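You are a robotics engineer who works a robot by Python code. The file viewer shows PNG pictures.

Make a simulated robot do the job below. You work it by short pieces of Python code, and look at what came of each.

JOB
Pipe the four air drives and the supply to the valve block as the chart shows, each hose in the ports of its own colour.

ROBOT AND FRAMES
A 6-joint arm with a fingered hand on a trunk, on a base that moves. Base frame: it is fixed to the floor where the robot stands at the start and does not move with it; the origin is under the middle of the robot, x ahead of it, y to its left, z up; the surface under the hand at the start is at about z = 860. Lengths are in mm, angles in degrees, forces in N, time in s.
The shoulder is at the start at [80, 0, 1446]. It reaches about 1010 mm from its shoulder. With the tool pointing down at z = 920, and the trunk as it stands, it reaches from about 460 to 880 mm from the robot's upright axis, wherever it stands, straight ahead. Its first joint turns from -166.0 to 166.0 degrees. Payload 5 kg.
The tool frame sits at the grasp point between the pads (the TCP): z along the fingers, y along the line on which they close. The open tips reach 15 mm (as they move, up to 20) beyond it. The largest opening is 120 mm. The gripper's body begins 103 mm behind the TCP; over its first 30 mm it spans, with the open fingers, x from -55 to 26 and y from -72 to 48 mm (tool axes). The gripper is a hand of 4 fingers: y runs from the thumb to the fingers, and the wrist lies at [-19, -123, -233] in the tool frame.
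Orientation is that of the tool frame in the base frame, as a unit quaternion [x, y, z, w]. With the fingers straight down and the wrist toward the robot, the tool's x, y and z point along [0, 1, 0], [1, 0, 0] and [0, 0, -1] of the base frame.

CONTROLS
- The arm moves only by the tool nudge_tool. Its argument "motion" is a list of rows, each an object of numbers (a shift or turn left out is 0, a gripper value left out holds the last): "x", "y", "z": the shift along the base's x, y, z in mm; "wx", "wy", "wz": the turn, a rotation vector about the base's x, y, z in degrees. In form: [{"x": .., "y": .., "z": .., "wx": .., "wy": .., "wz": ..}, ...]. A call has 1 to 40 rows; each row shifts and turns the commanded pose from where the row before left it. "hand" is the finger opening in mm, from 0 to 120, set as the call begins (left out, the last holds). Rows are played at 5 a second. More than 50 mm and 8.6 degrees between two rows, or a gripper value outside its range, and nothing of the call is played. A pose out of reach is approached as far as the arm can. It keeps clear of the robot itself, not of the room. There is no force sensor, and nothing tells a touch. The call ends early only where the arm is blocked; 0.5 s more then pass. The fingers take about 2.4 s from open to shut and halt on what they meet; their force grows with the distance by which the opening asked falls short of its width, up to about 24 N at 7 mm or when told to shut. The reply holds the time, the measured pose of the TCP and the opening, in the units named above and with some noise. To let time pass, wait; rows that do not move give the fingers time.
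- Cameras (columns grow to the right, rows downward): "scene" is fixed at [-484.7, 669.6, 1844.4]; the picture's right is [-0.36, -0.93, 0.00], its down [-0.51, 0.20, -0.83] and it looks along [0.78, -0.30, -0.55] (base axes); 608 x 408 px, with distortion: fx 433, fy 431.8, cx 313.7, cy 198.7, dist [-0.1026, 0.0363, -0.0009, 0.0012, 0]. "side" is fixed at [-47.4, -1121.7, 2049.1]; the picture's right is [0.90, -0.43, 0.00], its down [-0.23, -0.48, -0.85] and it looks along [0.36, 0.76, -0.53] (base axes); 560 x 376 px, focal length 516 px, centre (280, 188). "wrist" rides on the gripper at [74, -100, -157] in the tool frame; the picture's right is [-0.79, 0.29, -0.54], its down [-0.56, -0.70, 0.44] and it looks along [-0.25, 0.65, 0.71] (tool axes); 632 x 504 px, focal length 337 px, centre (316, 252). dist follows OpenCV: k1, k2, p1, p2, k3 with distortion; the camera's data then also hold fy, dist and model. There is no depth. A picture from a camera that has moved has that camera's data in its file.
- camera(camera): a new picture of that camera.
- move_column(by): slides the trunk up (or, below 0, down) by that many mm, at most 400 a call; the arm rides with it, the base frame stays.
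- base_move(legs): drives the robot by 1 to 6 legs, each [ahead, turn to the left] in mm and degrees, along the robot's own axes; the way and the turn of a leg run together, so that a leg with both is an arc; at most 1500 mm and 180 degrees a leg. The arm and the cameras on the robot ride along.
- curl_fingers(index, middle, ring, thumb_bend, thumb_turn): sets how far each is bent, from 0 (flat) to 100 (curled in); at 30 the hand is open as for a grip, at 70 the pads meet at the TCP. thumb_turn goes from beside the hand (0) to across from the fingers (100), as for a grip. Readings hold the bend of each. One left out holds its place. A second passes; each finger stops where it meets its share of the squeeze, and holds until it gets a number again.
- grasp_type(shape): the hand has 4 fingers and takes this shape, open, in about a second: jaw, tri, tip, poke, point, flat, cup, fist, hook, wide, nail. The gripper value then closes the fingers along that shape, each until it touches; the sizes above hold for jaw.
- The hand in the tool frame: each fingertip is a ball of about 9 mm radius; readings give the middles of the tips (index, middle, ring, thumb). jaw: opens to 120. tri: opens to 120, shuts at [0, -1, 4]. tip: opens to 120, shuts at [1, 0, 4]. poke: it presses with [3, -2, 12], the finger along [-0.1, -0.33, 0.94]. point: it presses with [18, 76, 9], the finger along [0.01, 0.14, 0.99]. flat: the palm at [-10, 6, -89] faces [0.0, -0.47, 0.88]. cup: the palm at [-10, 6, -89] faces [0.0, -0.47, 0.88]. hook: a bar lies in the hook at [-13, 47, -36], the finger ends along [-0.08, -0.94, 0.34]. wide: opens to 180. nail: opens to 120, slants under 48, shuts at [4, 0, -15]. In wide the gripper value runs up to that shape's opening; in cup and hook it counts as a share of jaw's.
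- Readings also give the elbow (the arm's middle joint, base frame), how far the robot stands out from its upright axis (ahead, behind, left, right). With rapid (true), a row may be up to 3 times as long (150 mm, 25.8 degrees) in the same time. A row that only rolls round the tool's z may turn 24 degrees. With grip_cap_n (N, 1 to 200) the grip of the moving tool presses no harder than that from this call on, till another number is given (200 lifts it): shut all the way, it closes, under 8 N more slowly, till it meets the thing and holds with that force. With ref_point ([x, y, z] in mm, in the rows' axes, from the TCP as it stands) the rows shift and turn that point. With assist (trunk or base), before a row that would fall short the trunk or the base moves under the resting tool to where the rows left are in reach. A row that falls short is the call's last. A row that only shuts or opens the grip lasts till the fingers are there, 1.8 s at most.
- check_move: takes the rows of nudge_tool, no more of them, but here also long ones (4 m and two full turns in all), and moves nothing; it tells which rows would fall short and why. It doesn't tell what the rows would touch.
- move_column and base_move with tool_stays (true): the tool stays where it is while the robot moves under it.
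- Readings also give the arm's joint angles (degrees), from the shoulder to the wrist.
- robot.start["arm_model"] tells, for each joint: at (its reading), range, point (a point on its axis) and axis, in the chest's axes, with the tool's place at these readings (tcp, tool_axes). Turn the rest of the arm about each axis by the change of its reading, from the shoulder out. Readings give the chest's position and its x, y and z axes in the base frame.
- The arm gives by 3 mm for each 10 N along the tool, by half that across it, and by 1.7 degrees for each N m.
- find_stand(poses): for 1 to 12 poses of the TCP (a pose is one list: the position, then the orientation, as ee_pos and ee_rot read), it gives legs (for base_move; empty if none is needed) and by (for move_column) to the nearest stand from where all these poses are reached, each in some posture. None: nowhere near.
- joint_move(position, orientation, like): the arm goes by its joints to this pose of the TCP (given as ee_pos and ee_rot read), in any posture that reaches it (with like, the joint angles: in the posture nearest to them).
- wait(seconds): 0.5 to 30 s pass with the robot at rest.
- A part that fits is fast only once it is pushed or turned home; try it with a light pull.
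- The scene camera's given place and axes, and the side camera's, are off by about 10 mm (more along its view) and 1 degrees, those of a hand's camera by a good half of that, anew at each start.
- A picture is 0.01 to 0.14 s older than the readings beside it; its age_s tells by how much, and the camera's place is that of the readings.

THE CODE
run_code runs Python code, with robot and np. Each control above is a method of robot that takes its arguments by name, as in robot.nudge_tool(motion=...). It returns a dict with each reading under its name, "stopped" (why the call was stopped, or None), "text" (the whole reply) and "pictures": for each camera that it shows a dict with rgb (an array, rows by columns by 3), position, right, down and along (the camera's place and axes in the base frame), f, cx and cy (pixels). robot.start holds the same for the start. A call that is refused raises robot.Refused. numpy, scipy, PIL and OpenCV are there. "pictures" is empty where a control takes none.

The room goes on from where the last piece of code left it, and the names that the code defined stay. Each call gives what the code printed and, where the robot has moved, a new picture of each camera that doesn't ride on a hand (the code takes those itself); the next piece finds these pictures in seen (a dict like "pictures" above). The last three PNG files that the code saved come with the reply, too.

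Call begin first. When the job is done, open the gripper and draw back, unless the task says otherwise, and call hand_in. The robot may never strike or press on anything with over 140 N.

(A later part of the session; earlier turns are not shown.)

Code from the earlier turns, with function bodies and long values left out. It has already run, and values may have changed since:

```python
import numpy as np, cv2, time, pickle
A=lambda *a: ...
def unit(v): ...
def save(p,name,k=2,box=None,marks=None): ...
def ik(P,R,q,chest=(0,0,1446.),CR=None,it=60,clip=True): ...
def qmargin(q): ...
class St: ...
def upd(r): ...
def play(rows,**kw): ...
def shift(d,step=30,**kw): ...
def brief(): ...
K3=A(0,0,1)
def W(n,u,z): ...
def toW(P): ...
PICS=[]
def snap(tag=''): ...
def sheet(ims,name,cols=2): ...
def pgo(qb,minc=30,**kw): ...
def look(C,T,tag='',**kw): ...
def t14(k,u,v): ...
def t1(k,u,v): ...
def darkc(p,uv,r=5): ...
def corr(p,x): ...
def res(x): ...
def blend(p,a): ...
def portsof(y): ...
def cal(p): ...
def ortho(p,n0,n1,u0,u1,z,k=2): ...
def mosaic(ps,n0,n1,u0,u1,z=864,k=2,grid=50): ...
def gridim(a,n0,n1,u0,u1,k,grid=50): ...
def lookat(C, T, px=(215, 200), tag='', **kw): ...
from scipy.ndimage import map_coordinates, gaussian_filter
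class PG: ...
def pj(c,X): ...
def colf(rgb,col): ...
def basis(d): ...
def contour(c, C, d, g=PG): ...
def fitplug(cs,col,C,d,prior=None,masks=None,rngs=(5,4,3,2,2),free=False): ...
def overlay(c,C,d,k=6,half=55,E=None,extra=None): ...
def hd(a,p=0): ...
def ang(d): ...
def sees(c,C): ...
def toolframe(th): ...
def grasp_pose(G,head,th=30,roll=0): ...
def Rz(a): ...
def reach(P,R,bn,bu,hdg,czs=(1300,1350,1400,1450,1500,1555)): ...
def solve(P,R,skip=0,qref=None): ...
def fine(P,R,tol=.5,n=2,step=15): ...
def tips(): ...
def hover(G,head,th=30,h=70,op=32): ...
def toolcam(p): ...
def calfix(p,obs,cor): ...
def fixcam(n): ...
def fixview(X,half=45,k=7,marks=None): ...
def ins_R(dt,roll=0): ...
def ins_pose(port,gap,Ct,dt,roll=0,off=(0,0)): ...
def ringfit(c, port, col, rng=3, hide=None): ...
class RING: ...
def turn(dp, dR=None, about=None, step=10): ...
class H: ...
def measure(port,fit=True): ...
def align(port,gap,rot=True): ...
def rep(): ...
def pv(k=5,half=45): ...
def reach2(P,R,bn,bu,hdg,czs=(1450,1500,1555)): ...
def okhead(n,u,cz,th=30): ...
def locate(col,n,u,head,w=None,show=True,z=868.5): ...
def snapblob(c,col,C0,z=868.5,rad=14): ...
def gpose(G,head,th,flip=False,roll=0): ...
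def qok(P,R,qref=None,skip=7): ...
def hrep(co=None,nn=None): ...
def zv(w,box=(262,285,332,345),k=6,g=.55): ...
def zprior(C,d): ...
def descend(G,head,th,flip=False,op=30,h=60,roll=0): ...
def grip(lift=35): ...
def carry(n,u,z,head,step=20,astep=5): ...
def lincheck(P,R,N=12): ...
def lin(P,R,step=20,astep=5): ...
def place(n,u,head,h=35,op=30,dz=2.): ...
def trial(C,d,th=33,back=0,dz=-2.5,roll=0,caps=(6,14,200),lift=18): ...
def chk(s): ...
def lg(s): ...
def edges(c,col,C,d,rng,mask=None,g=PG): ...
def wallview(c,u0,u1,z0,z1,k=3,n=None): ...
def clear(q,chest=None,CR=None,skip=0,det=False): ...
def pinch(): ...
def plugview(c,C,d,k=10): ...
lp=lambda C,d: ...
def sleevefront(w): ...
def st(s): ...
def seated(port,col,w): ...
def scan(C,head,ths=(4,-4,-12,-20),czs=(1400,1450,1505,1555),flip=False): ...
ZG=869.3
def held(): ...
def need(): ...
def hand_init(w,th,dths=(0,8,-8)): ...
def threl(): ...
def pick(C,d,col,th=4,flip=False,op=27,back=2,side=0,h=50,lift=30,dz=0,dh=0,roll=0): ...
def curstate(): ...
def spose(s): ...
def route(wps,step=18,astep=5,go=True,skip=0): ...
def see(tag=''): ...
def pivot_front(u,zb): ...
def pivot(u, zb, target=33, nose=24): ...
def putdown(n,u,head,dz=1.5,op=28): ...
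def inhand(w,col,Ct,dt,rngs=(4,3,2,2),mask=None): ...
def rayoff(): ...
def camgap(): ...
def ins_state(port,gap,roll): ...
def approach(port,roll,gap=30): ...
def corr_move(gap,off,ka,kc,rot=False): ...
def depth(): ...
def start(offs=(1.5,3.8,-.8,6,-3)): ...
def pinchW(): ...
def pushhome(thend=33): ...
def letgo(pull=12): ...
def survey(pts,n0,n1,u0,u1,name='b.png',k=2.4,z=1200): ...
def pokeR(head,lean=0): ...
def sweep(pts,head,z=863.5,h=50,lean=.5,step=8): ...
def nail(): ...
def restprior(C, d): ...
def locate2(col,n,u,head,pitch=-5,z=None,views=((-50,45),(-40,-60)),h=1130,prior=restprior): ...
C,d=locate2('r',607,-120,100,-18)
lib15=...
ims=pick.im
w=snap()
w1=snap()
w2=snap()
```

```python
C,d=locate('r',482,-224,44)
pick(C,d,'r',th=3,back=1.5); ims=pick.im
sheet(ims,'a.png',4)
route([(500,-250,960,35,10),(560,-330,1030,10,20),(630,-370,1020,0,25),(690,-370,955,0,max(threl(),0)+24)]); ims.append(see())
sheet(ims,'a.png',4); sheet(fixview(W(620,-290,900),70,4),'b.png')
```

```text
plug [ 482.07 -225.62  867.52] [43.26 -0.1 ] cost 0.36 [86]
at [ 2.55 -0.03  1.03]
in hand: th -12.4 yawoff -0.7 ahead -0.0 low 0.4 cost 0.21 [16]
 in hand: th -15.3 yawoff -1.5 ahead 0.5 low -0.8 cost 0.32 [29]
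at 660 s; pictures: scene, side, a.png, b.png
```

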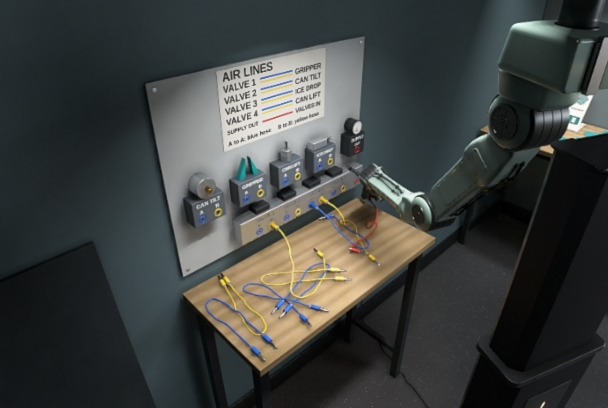

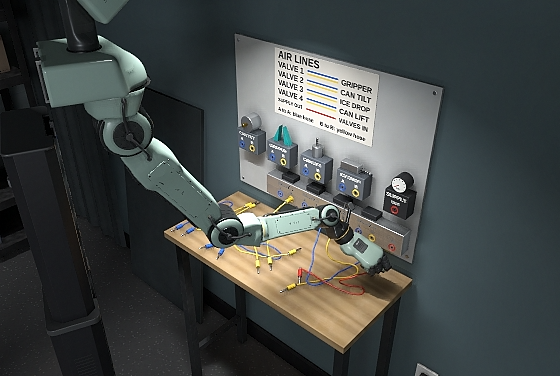

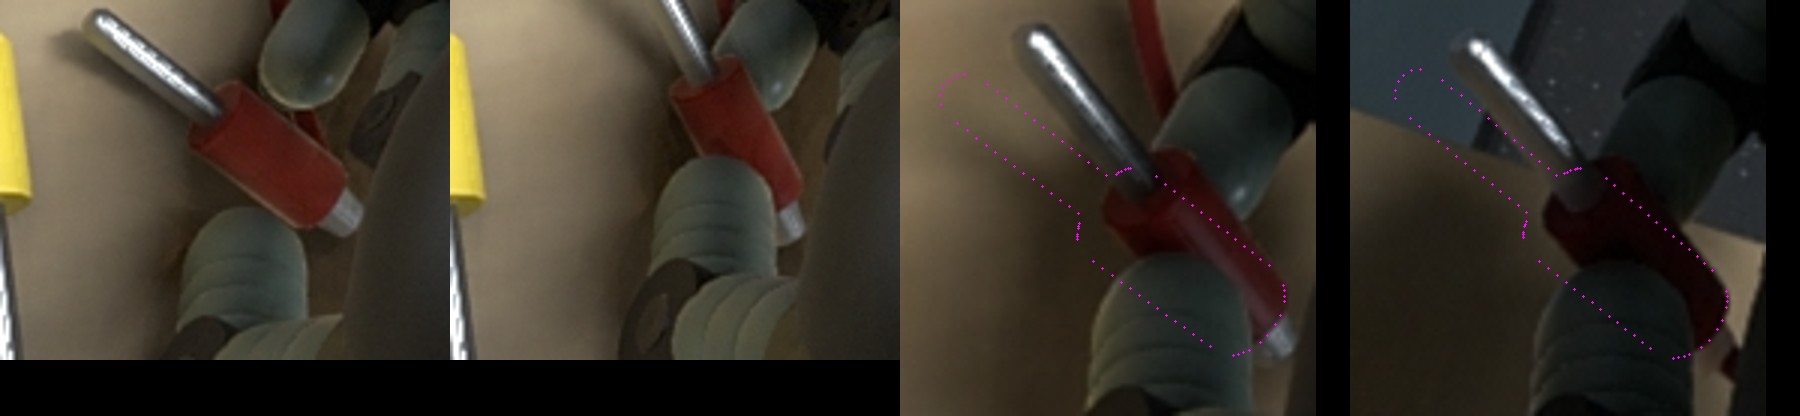

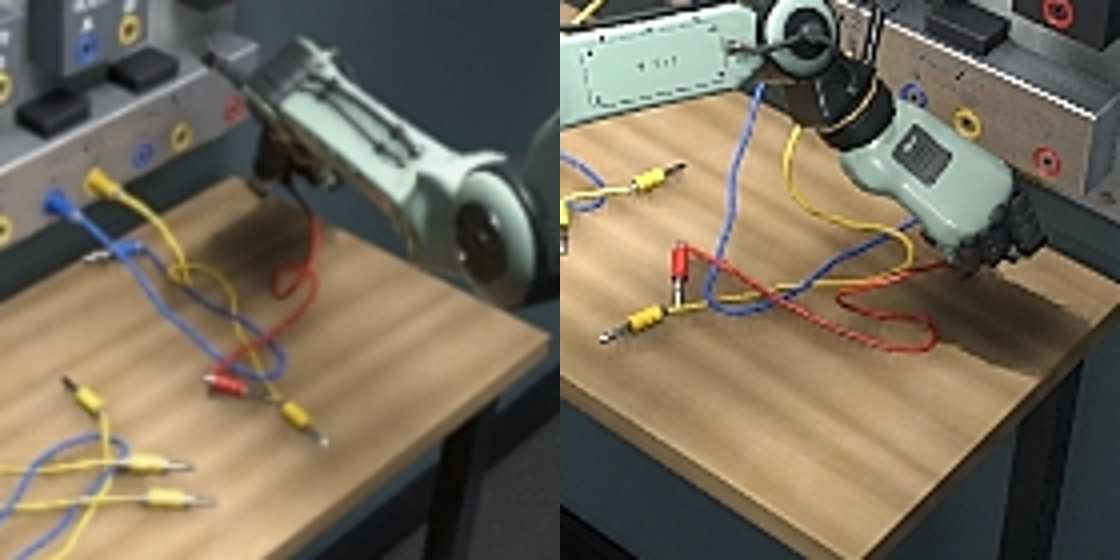

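```python
route([(610,-385,930,10,-5),(640,-385,895,10,-12),(650,-385,874,10,-12)],step=12); w1=snap(); print(tips()[[0,3]].ravel())
play([{}],hand=30,grip_cap_n=200); upd(robot.wait(seconds=.5)); w2=snap(); shift([-20,0,60],step=15)
ws=survey([(630,-350)],500,780,-470,-190,k=2.5,z=1150)
sheet([zv(w,(200,225,400,375),2.5,.8) for w in(w1,w2)],'a.png')
```

```text
Traceback (most recent call last):
  File "code68", line 2, in <module>
    route([(610,-385,930,10,-5),(640,-385,895,10,-12),(650,-385,874,10,-12)],step=12); w1=snap(); print(tips()[[0,3]].ravel())
    ~~~~~^^^^^^^^^^^^^^^^^^^^^^^^^^^^^^^^^^^^^^^^^^^^^^^^^^^^^^^^^^^^^^^^^^^^^^^^^^^^
Exception: route not feasible (-99, array([ 640., -385.,  895.,   10.,  -12.,    0.]), array([ -2.,  53.,   0.,   2., -50., -53.,  85.]))
at 660 s; pictures: none, as the robot has not moved
```

```python
lib19=r'''
def column(z):
    if abs(z-St.chest[2])>8: upd(robot.move_column(by=float(z-St.chest[2]),tool_stays=True)); upd(robot.wait(seconds=.5))
def hand_init(w,th,dths=(0,10,-10),yaws=(0,)):
    m,yl=pinch(); best=None
    def tryit(dths,yaws,dxs,rngs):
        nonlocal best
        for dth in dths:
          for ya in yaws:
            for dx in dxs:
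                t=np.radians(th+dth); d=A(np.cos(t),0,np.sin(t)); d=unit(d-yl*(d@yl)); d=unit(d+yl*np.tan(np.radians(ya))); C=m+d*dx+np.cross(d,yl)*3.5
                C,d=inhand(w,H.col,C,d,rngs=rngs); sc=fitplug.cost-fitplug.n[0]*.02
                if best is None or sc<best[0]: best=(sc,C,d,fitplug.cost,fitplug.n)
    tryit(dths,yaws,(-1,3),(6,4,3,2))
    if best[4][0]<54: tryit((-30,-18,18),(0,),(-5,1),(9,6,4,3,2))
    _,H.C,H.d,co,nn=best; H.n=nn[0]; hrep(co,nn)
'''
open('lib19.py','w').write(lib19); exec(lib19)
column(1480); brief()
route([(610,-385,930,10,-5),(640,-385,895,10,-12),(650,-385,874,10,-12)],step=12); w1=snap(); print(tips()[[0,3]].ravel())
play([{}],hand=30,grip_cap_n=200); upd(robot.wait(seconds=.5)); w2=snap(); shift([-20,0,60],step=15)
ws=survey([(630,-350)],500,780,-470,-190,k=2.5,z=1150)
sheet([zv(w,(200,225,400,375),2.5,.8) for w in(w1,w2)],'a.png')
```

```text
t 661.8 P [784.7 -65.2 939.1] q [ -1.2  25.6   0.   72.3 -30.9 -65.2  82.5] open 11.0 chest [   0.8   -0.5 1481.6]
[  4.6  15.6 -14.7   2.6 -10.3 -18. ]
at 672 s; pictures: scene, side, b.png, a.png
```

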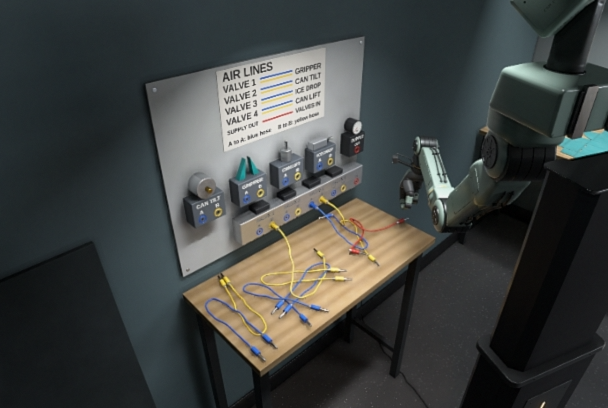

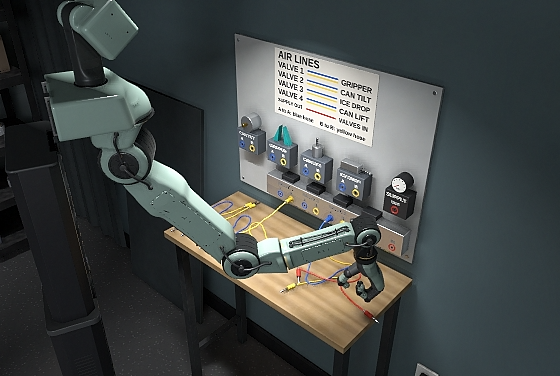

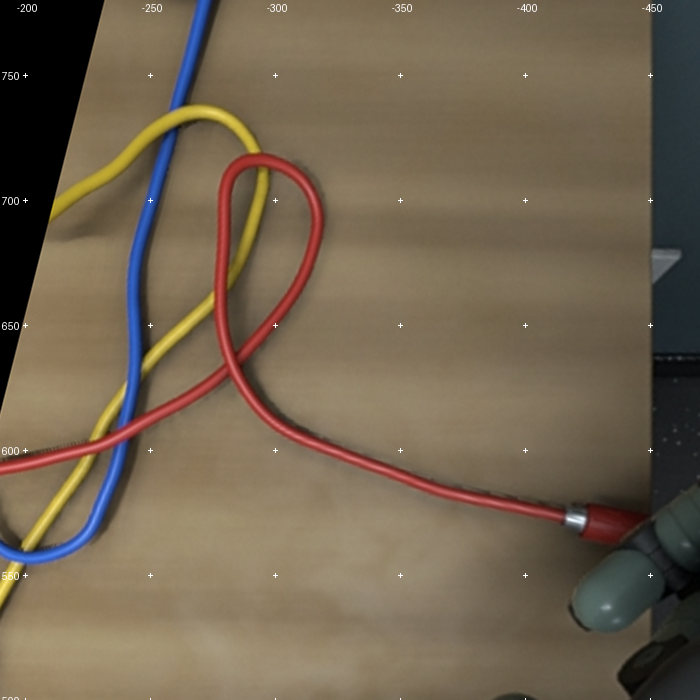

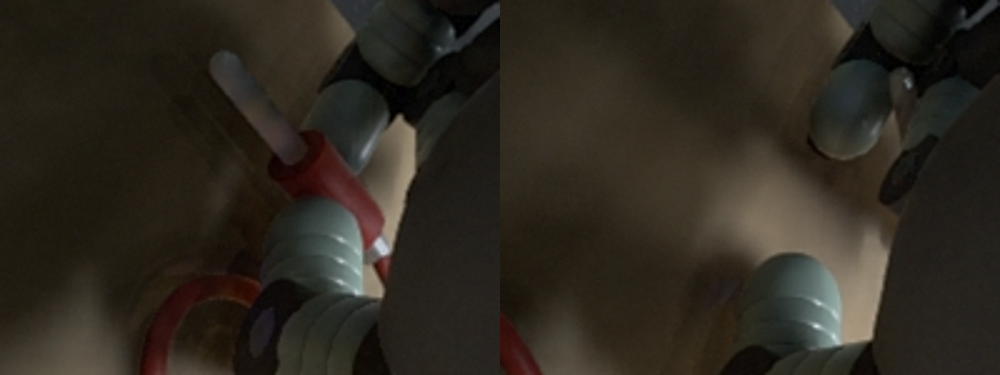

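```python
C,d=locate('r',570,-438,-100); sheet(locate.im,'a.png')
for hh in (-100,-85,-70,-55): print(hh,end=' '); scan(C,hh,ths=(3,),czs=(1350,1400,1450,1505,1555))
```

```text
plug [ 567.95 -436.9   868.11] [-101.     -2.48] cost 0.11 [86]
-100 3 [(1350, -99, None), (1400, -99, None), (1450, -99, None), (1505, -99, None), (1555, -99, None)]
-85 3 [(1350, -99, None), (1400, -99, None), (1450, -99, None), (1505, -99, None), (1555, -99, None)]
-70 3 [(1350, -9, 128), (1400, -99, None), (1450, -99, None), (1505, -99, None), (1555, -99, None)]
-55 3 [(1350, -9, 111), (1400, 6, 117), (1450, -99, None), (1505, -99, None), (1555, -99, None)]
at 674 s; pictures: scene, side, a.png
```

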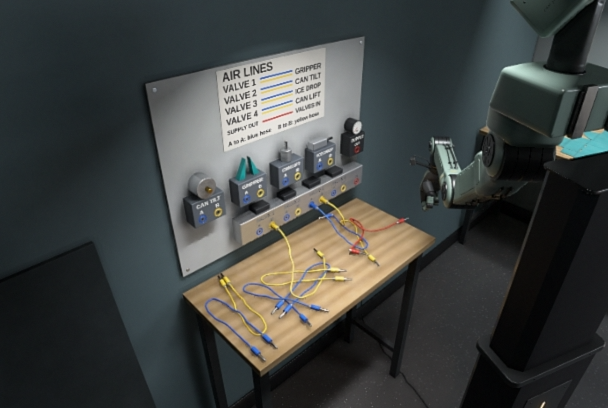

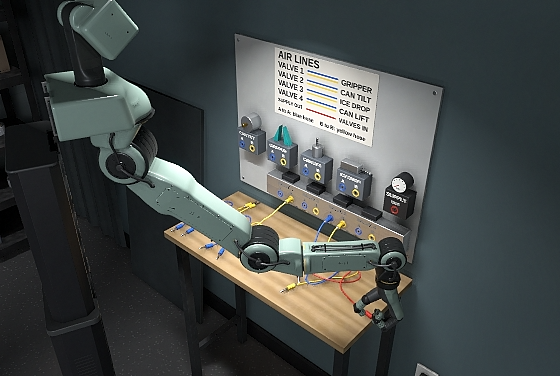

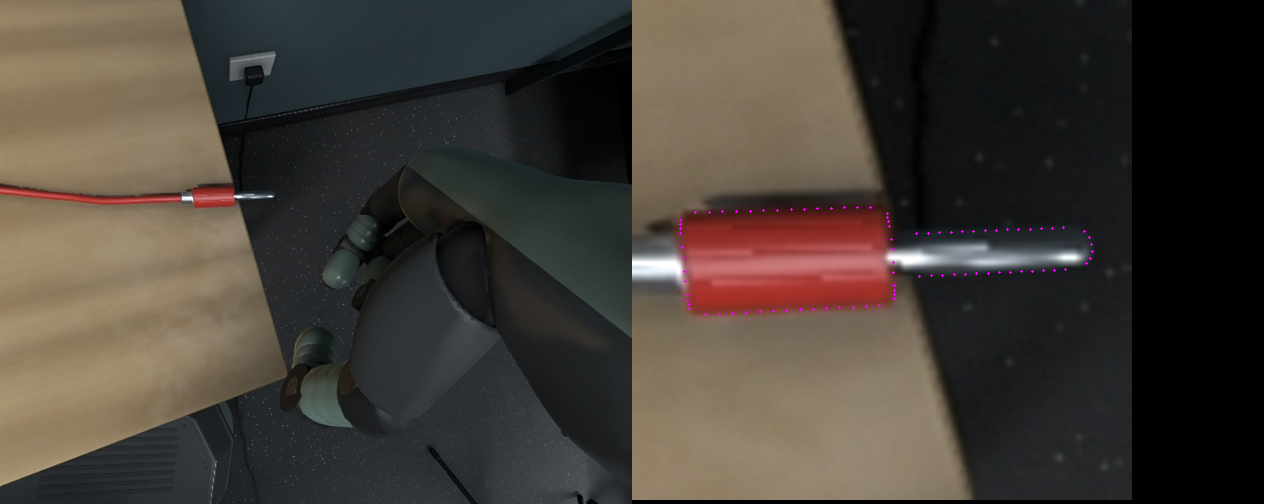

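```python
hub=toW(C-d*22)[:2]; arc=[tuple(hub+43*A(np.cos(np.radians(a)),np.sin(np.radians(a)))) for a in (-128,-105,-80,-55,-30,-12)]
ws=sweep(arc,20); nail()
C,d=locate('r',hub[0]+22,hub[1],0); sheet(locate.im,'a.png')
```

```text
plug [ 587.89 -414.16  868.76] [-5.51  0.69] cost 0.02 [12]
at 694 s; pictures: scene, side, a.png
```

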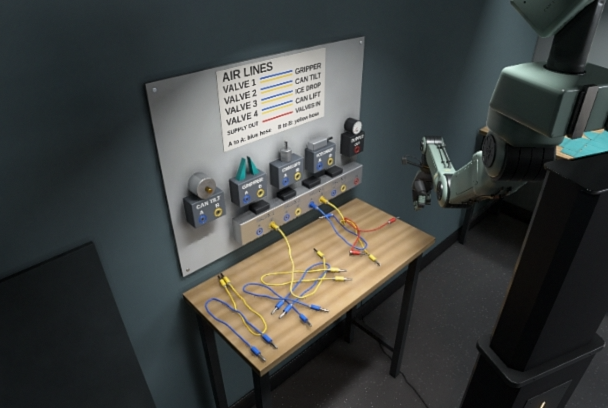

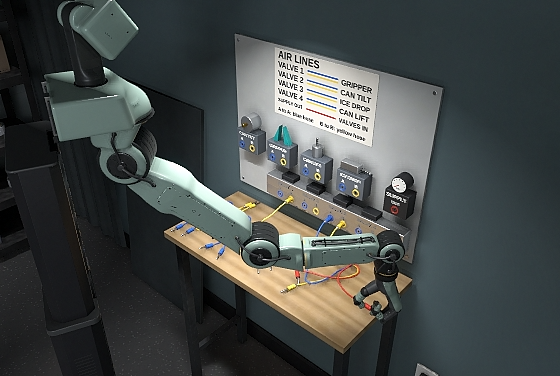

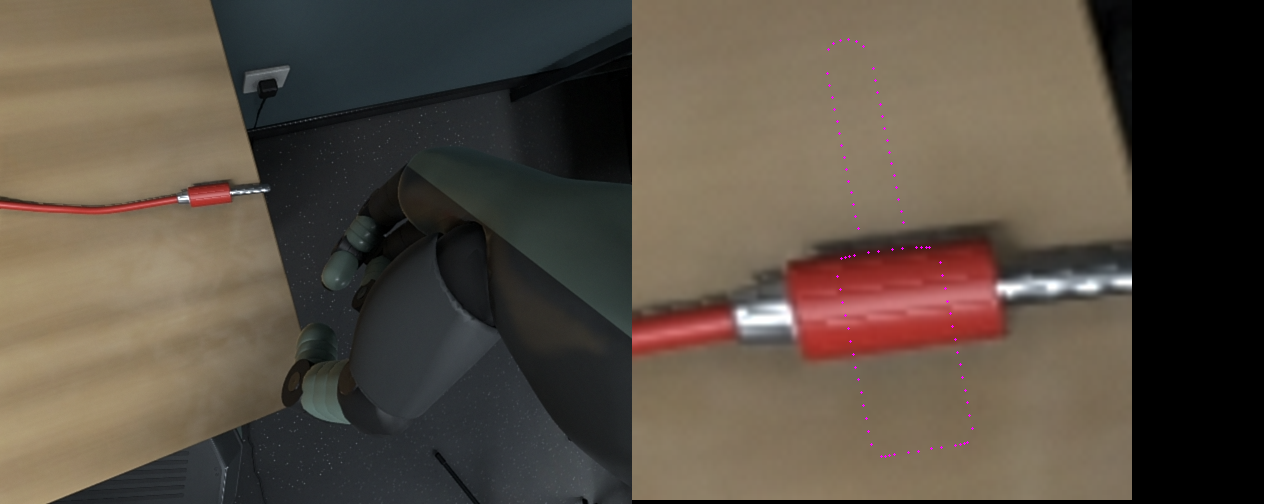

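```python
C,d=locate('r',592,-414,-97,w=PICS[-1])
lib20=r'''
def stand(C,head,th=3,dhs=(0,),ss=(-200,-140,-70,0,70,130),czs=(1330,1400,1460,1510,1555),top=6):
    hx=St.CR[:,0].copy(); hx[2]=0; out=[]
    for dh in dhs:
      for s in ss:
        for cz in czs:
            ch=A(0,0,cz)+hx*s; best=None
            for sd in ([0,30,0,50,20,-90,-130],[0,30,0,60,0,-90,0],[0,30,0,50,-20,-90,140]):
                q,e=ik(*gpose(C,head+dh,th),sd,ch,St.CR,it=30)
                if e>.5 or q[5]>0: continue
                q2,e2=ik(*gpose(C+K3*45,head+dh,th),q,ch,St.CR,it=20)
                m=min(qmargin(q),clear(q,ch,St.CR,skip=7),qmargin(q2) if e2<.5 else -9)
                if best is None or m>best[0]: best=(int(m),dh,s,cz,int(q[6]))
            if best: out.append(best)
    out.sort(key=lambda o:-o[0]); return out[:top]
'''
open('lib20.py','w').write(lib20); exec(lib20)
for dh in (0,12): print(stand(C,ang(d)[0],dhs=(dh,),ss=(0,70,130,170)))
print('R2',stand(W(572,-156,870),-145,dhs=(0,-12)))
print('Y2b',stand(W(548,-37,870),-132,dhs=(0,-12)))
print('Y1',stand(W(730,265,870),-10,dhs=(0,)))
```

```text
plug [ 595.57 -415.32  867.22] [-96.61  -0.72] cost 0.36 [86]
[(-21, 0, 70, 1400, 158), (-21, 0, 130, 1460, 155), (-21, 0, 170, 1510, 155), (-21, 0, 170, 1555, 161)]
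[(-15, 12, 70, 1400, 144), (-15, 12, 130, 1460, 143), (-15, 12, 130, 1510, 148), (-15, 12, 170, 1510, 144), (-15, 12, 170, 1555, 149)]
R2 [(4, -12, 70, 1555, -134), (2, 0, 70, 1555, -143), (-9, 0, 0, 1460, -141), (-9, 0, 70, 1510, -139), (-9, 0, 130, 1555, -139), (-9, -12, 0, 1460, -130)]
Y2b [(8, -12, 0, 1555, -139), (1, -12, 70, 1555, -130), (0, -12, 0, 1510, -132), (-9, 0, 0, 1510, -142), (-9, 0, 70, 1555, -139), (-9, 0, 130, 1555, -135)]
Y1 []
at 694 s; pictures: none, as the robot has not moved
```

```python
pick(C,d,'r',th=0,flip=True,back=0); ims=pick.im
route([(560,-400,905,-120,0),(490,-340,905,-170,0),(478,-280,900,-205,0)],step=14)
putdown(478,-275,-208); ims.append(zv(PICS[-1],(235,255,385,375),3,.8))
ws=survey([(540,-260)],400,760,-450,-90,k=2.2,z=1170)
```

```text
at [ 0.25 -2.91  0.2 ]
at 720 s; pictures: scene, side, b.png
```

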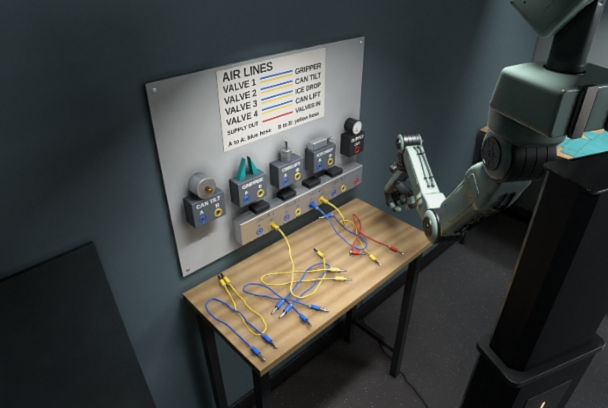

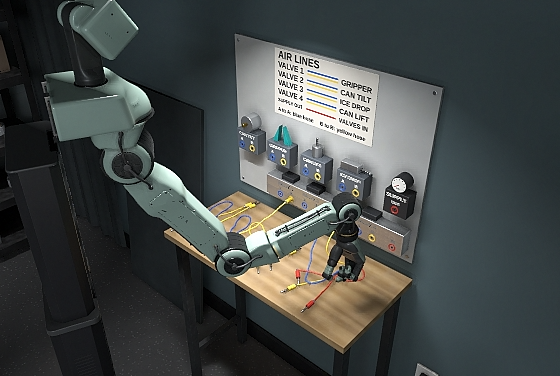

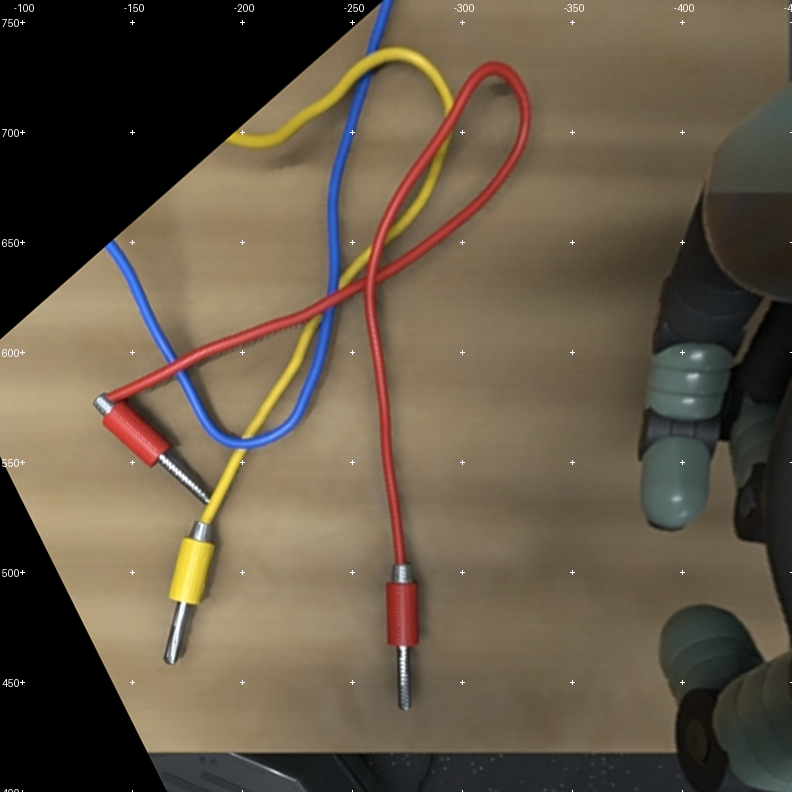

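```python
C,d=locate('r',481,-273,-179,w=ws[0]); column(1555)
scan(C,ang(d)[0],ths=(3,),czs=(St.chest[2],))
pick(C,d,'r',th=3,back=2.5); ims=pick.im; sheet(ims,'a.png',4)
H.head=H.head%360
route([(480,-270,910,150,3),(490,-270,950,90,6),(560,-320,1030,20,20),(630,-360,1020,0,25),(690,-370,955,0,max(threl(),0)+24)]); ims.append(see())
sheet(ims,'a.png',4); sheet(fixview(W(620,-290,900),70,4),'b.png')
```

```text
plug [ 481.72 -272.77  867.67] [-178.92    0.64] cost 0.13 [86]
3 [(np.float64(1551.9), 8, -134)]
at [-1.66  0.7   0.63]
in hand: th 2.5 yawoff 0.3 ahead 1.4 low 2.4 cost 0.18 [63]
 in hand: th 1.0 yawoff -1.3 ahead 1.5 low 3.4 cost 0.32 [59]
at 746 s; pictures: scene, side, a.png, b.png
```

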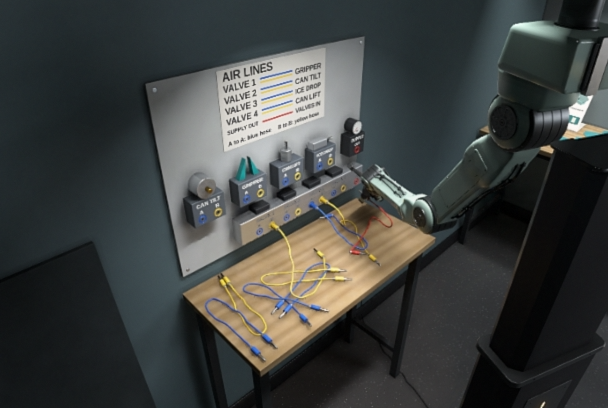

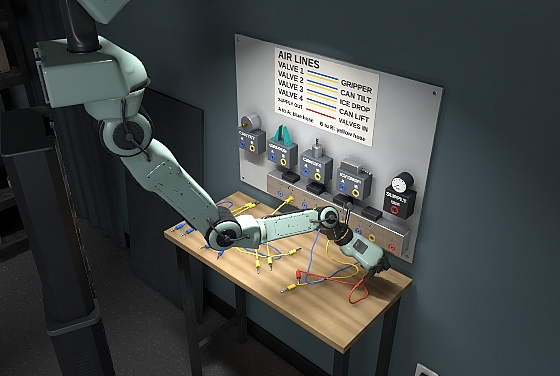

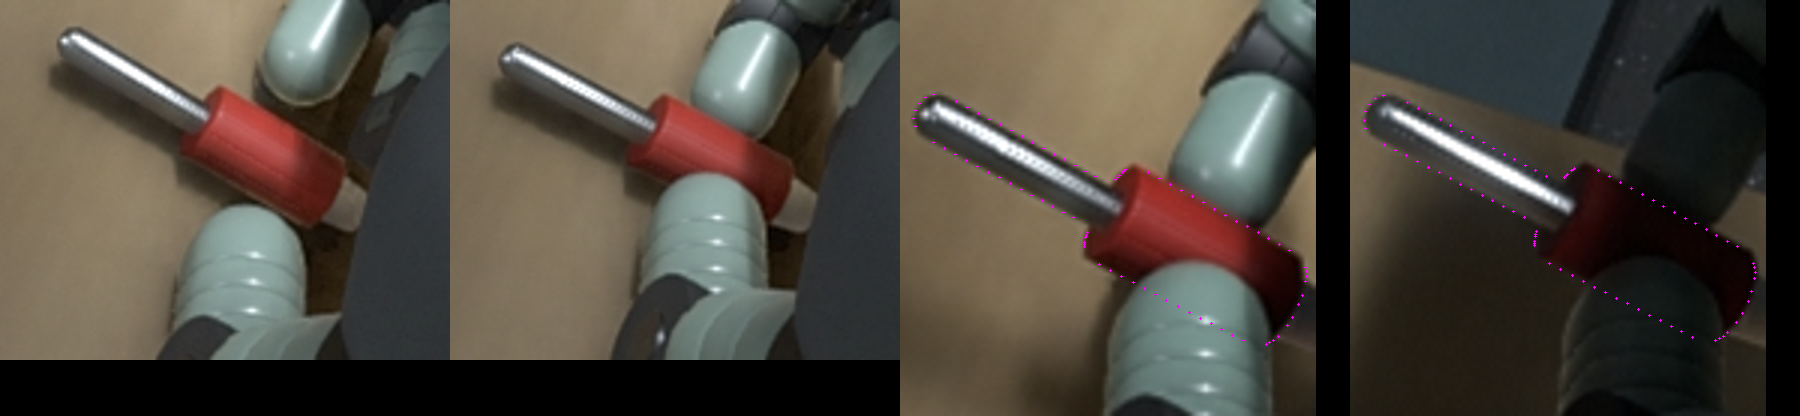

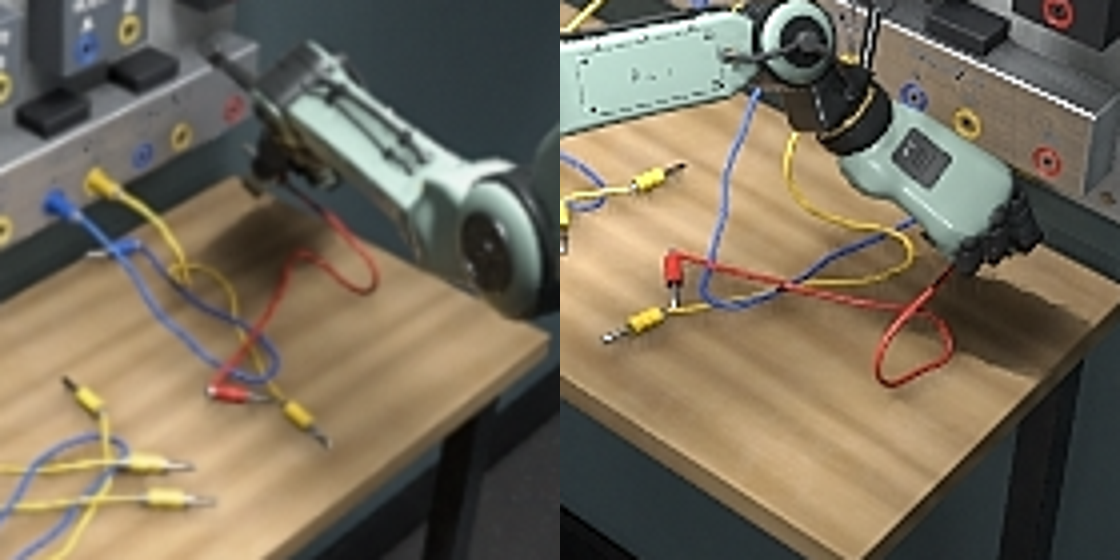

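```python
ims=[pivot(-370,970.2)]
ims.append(approach('IN',0)); ok=start(); ims+=start.im
if ok: pushhome(); letgo(); ims+=pushhome.im+letgo.im
sheet(ims,'a.png',4)
```

```text
in hand: th 30.4 yawoff 2.3 ahead 1.2 low 4.1 cost 0.38 [67]
front in hand: th 31.0 yawoff 2.2 ahead 1.2 low 5.5 cost 0.38 [70]
off 1.5 th 27.1 e [-2.97 -3.62 -3.25] along 4.7 clear 38 depth 5.9 pushed -0.5 turned 5.5
a [-27.71   0.09   3.1 ] clr 29; 5 [-24.75   0.63   2.61] clr 27; 5 [-18.28  -0.96   3.99] clr 18; 5 [-14.54   0.15   4.19] clr 16; 2.5 [-12.75  -0.51   4.29] clr 13; last [-11.98   0.35   4.58] clr 12; extra 17.5
at 777 s; pictures: scene, side, a.png
```

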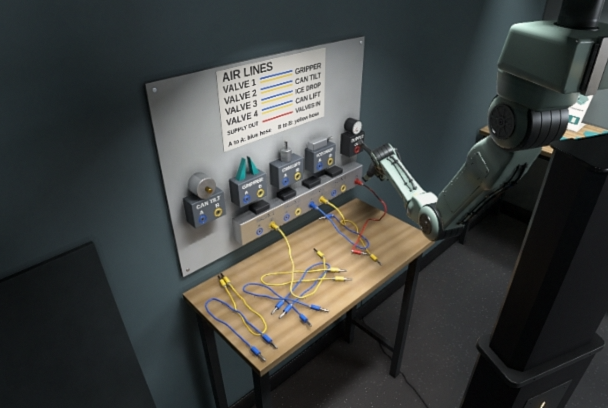

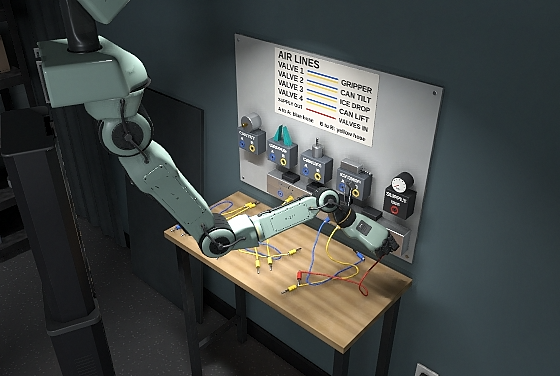

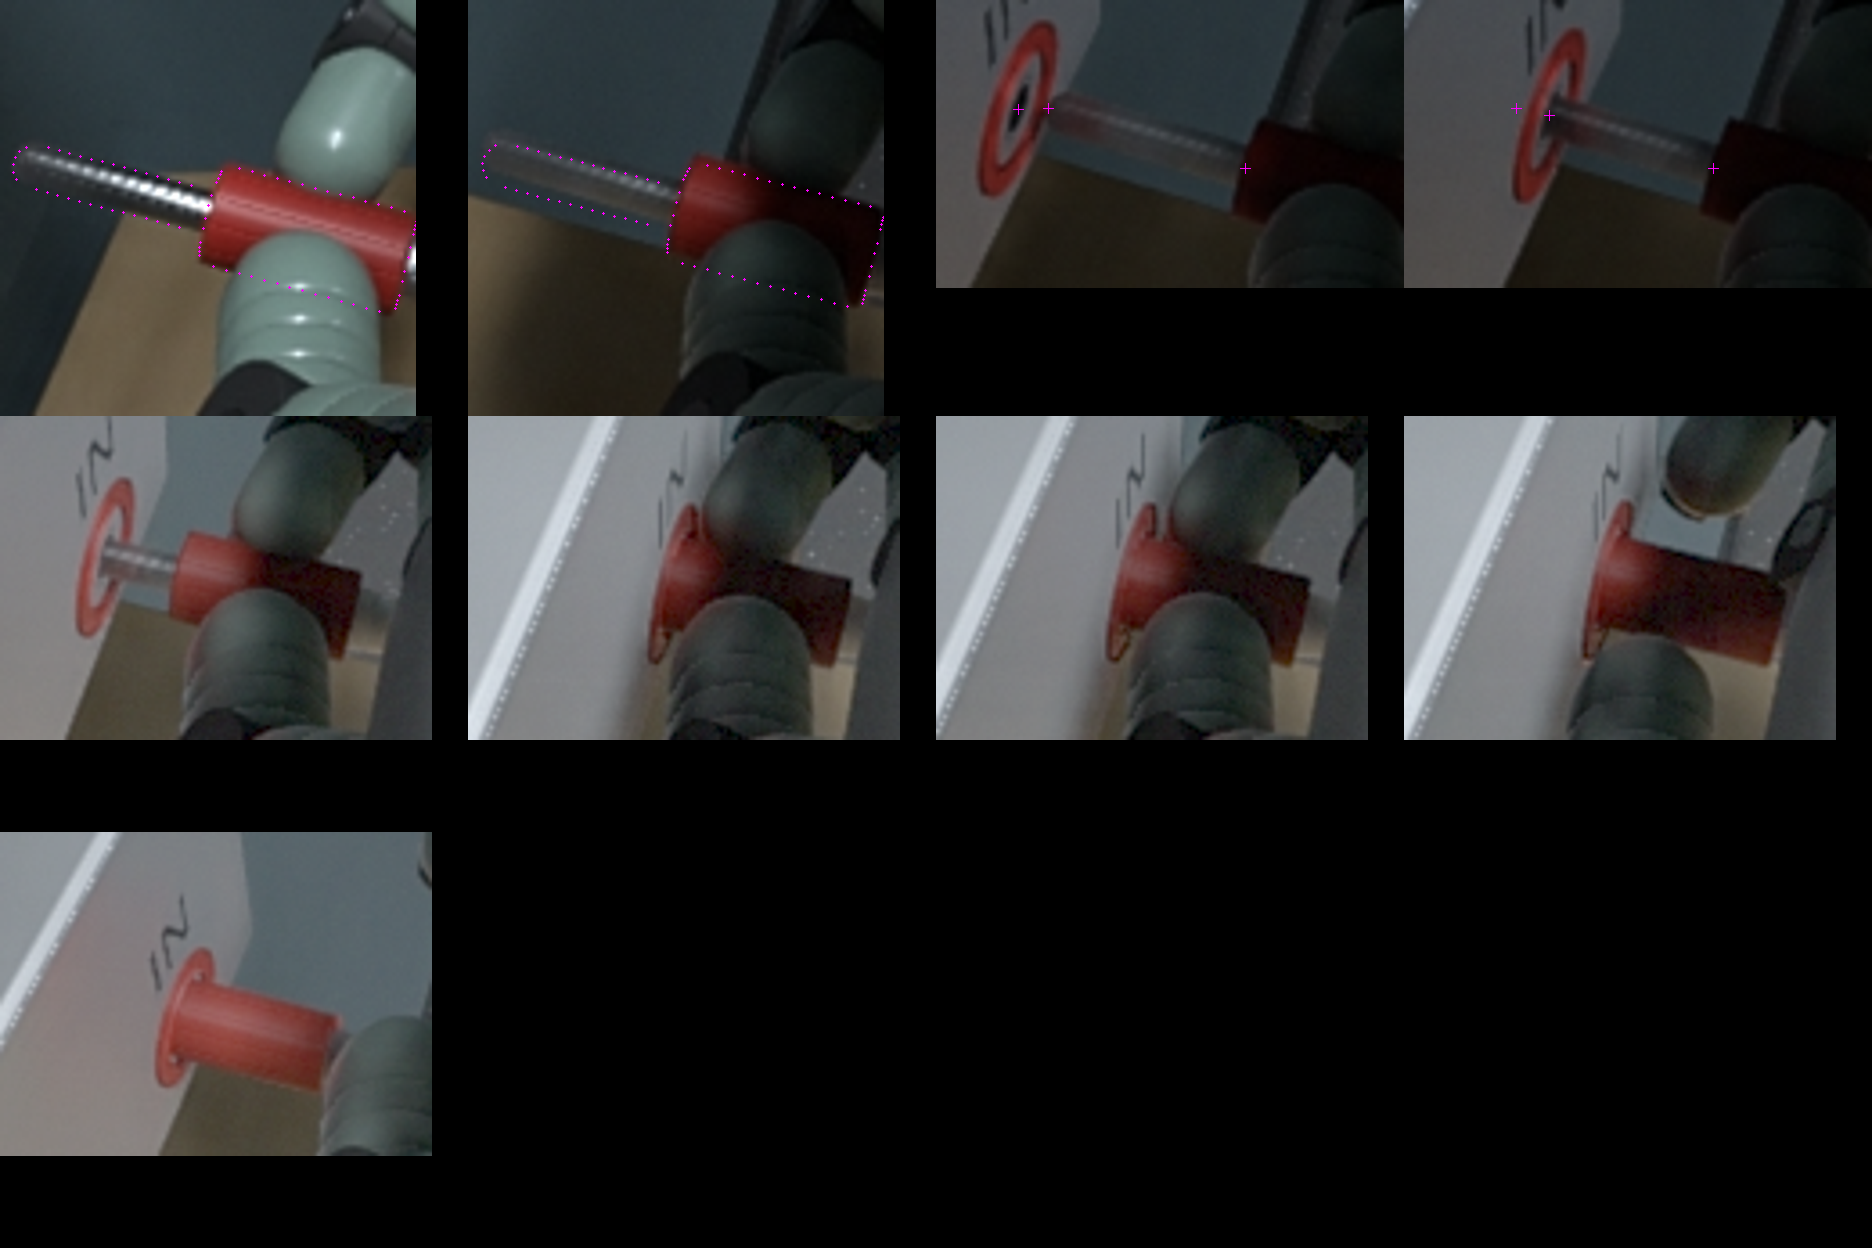

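```python
ws=survey([(620,-320),(540,-170),(690,-230)],400,830,-470,-20,k=2.2)
```

```text
at 785 s; pictures: scene, side, b.png
```

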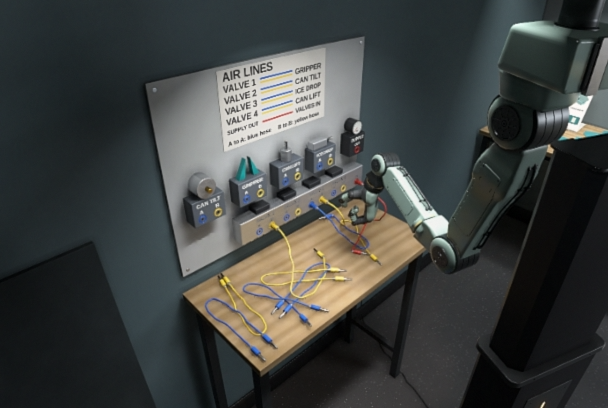

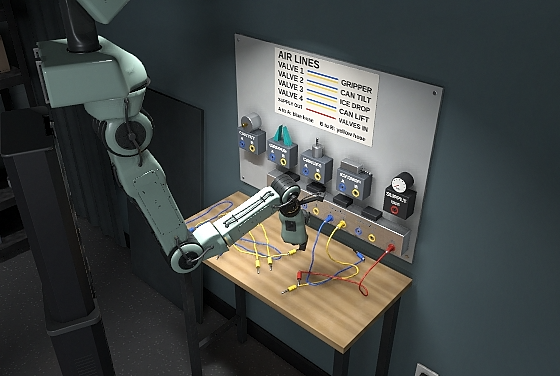

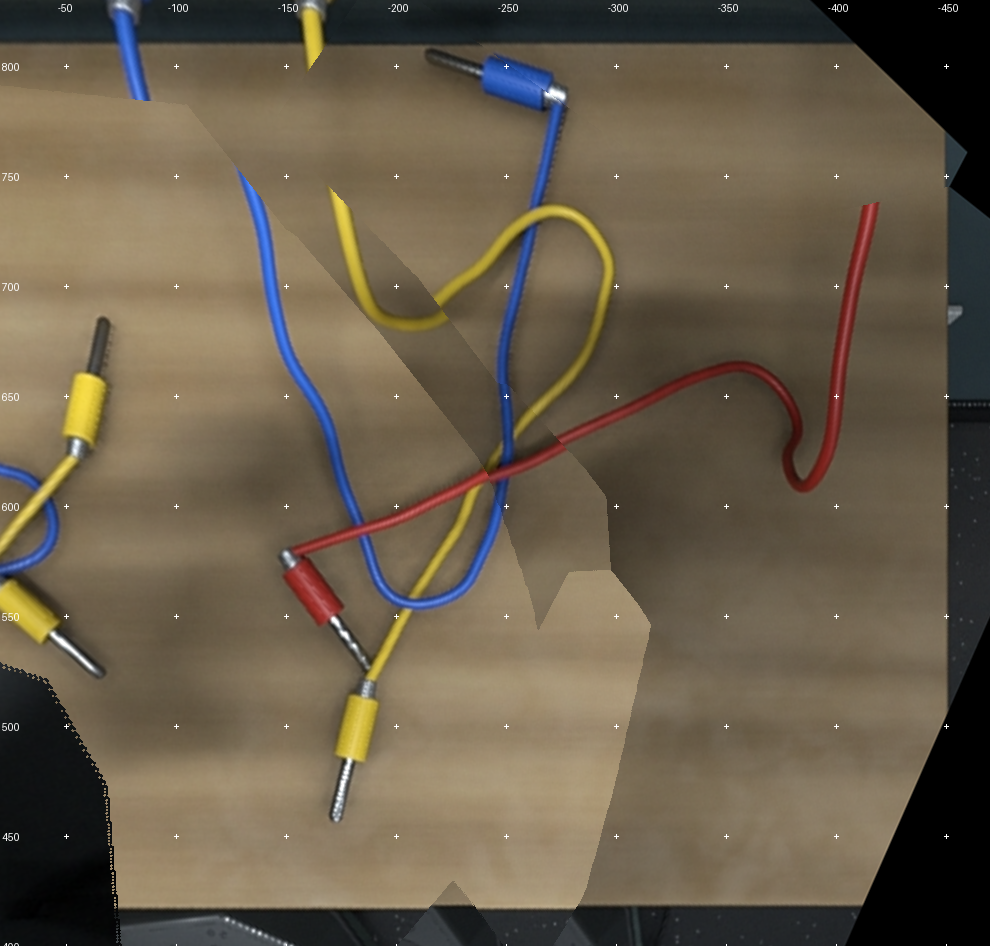

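```python
lib21=r'''
def hosept(cs,col,n,u,head,z0=862,z1=930,rad=18):
    s=np.cross(K3,hd(head)); ss=np.arange(-rad,rad+.1,.5); zs=np.arange(z0,z1,.5); S_,Z=np.meshgrid(ss,zs)
    sc=np.zeros(S_.shape)
    for t in (-3,0,3):
        X=(W(n,u,0)+hd(head)*t+S_[...,None]*s+Z[...,None]*K3).reshape(-1,3); v=[]
        for c in cs:
            uv=pj(c,X); v.append(map_coordinates(gaussian_filter(colf(c['rgb'],col),1.),[uv[:,1],uv[:,0]],order=1))
        sc+=np.min(v,0).reshape(S_.shape)/3
    i=np.unravel_index(sc.argmax(),sc.shape); w=np.clip(sc-.7*sc.max(),0,None)*(np.hypot(S_-S_[i],(Z-Z[i])/2.5)<5)
    X=W(n,u,(w*Z).sum()/w.sum())+s*(w*S_).sum()/w.sum(); print('hose',toW(X),'score %.2f'%sc.max()); return X
def hoseviews(n,u,head,z=875,b=60,h=1130):
    s=toW(np.cross(K3,hd(head))); o=[]
    for k in (1,-1):
        o.append(cal(lookat((min(n-25+k*b*s[0],640),u+k*b*s[1],h),(n,u,z))))
    return o
'''
open('lib21.py','w').write(lib21); exec(lib21)
cs=hoseviews(598,-205,112)
for n,u in ((583,-165),(590,-182),(598,-205),(608,-228),(630,-275)): hosept(cs,'r',n,u,112)
for n,u,a in ((595,-181,20),(625,-170,20),(660,-150,20),(600,-248,0),(680,-250,0),(720,-260,0)): hosept(cs,'b',n,u,a,z1=980)
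sheet([save(c,None,1) for c in cs],'a.png')
```

```text
hose [ 580.84 -165.87  876.77] score 0.77
hose [ 585.8 -183.7  880.9] score 0.68
hose [ 593.92 -206.65  883.43] score 0.56
hose [ 604.53 -229.4   885.37] score 0.61
hose [ 626.51 -276.41  885.74] score 0.76
hose [ 594.79 -180.43  893.47] score 0.87
hose [ 624.15 -167.65  887.95] score 0.93
hose [ 658.44 -145.72  918.9 ] score 0.95
hose [ 600.   -245.11  870.43] score 0.90
hose [ 680.  -249.1  866.7] score 0.97
hose [ 720.   -256.97  862.57] score 0.33
at 788 s; pictures: scene, side, a.png
```

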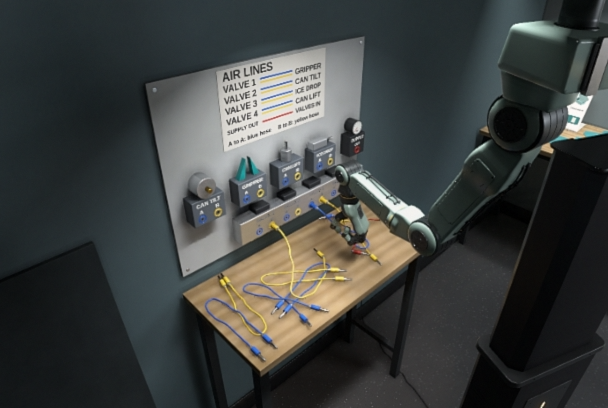

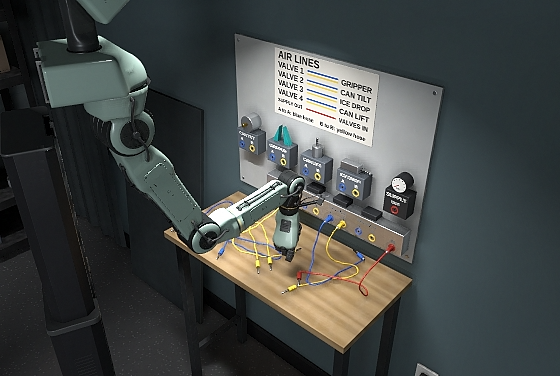

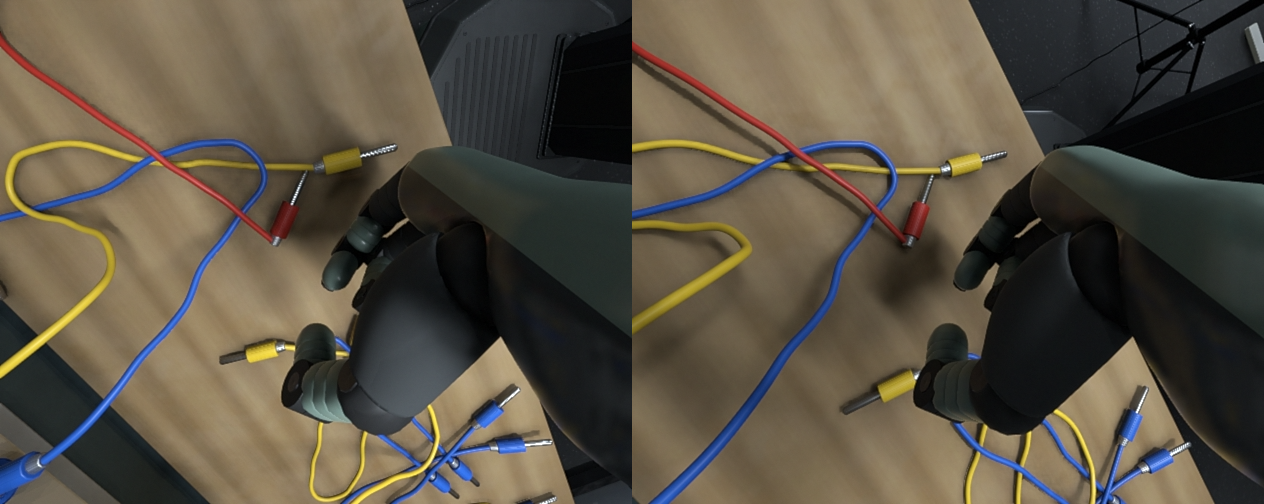

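```python
def pickhose(X,head,col,th=0,op=24,dz=-.5,lift=25,flip=False,h=50):
    G=X+K3*dz; G[2]=max(G[2],ZG); descend(G,head,th,flip,op,h); H.col=col; H.th=th; H.flip=flip; H.head=head
    ws=[snap()]; play([{}],hand=0,grip_cap_n=8); upd(robot.wait(seconds=.8)); shift([0,0,lift],step=9); ws.append(snap())
    t=tips(); print('tip spacing %.1f'%np.linalg.norm(t[0]-t[3])); pick.im=[zv(x,(200,225,400,375),2.3,.8) for x in ws]
pickhose(W(599,-218,884.4),114,'r',lift=35)
ims=pick.im
route([(560,-270,930,135,0),(535,-325,925,155,0)],step=14); w=snap(); ims.append(zv(w,(100,150,400,375),1.5,.8))
sheet(ims,'a.png',3); sheet(fixview(W(560,-290,880),55,5),'b.png')
```

```text
at [-0.06 -0.81  0.3 ]
tip spacing 19.2
at 805 s; pictures: scene, side, a.png, b.png
```

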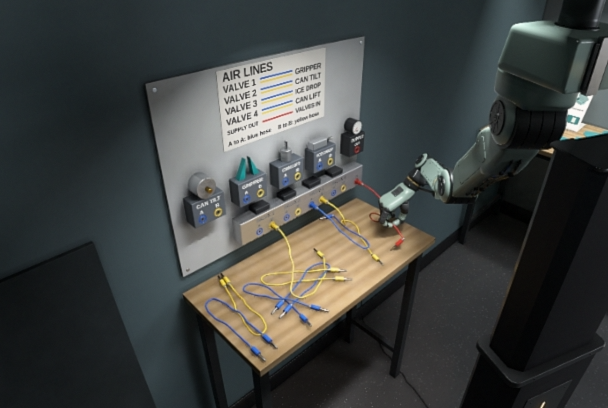

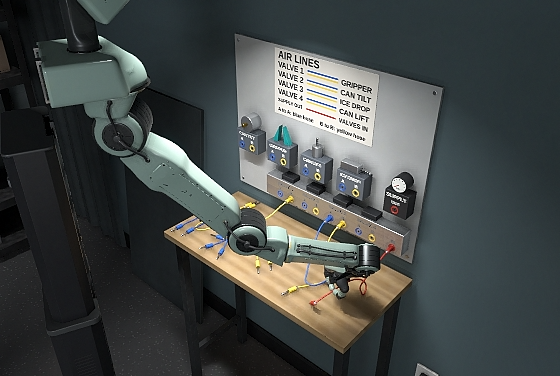

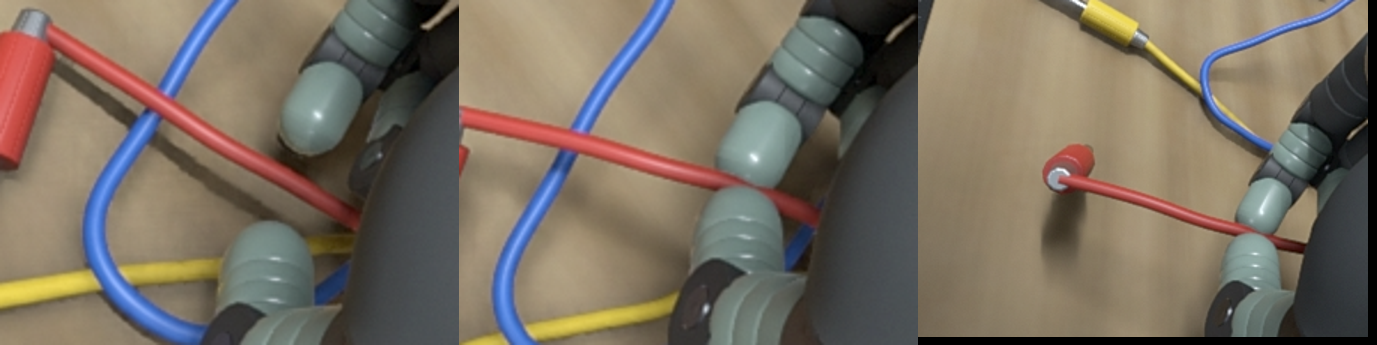

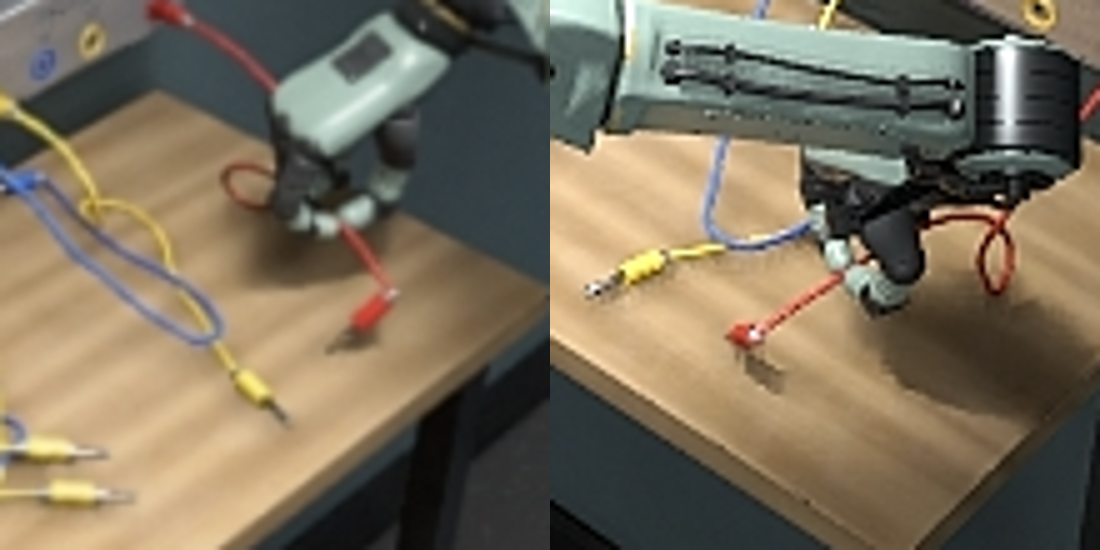

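```python
route([(550,-345,900,150,0),(565,-360,875,145,0)],step=9); w=snap(); ims=[zv(w,(60,120,400,375),1.5,.8)]
play([{}],hand=26,grip_cap_n=200); upd(robot.wait(seconds=.5)); shift([0,0,60],step=15)
ws=survey([(530,-290)],400,760,-470,-110,k=2.2,z=1170); sheet(ims,'a.png',1)
```

```text
Traceback (most recent call last):
  File "code79", line 2, in <module>
    route([(550,-345,900,150,0),(565,-360,875,145,0)],step=9); w=snap(); ims=[zv(w,(60,120,400,375),1.5,.8)]
    ~~~~~^^^^^^^^^^^^^^^^^^^^^^^^^^^^^^^^^^^^^^^^^^^^^^^^^^^^
Exception: route not feasible (-99, array([ 550., -345.,  900.,  150.,    0.,    0.]), array([  22.,   50.,    0.,    9.,   38.,  -74., -120.]))
at 805 s; pictures: none, as the robot has not moved
```

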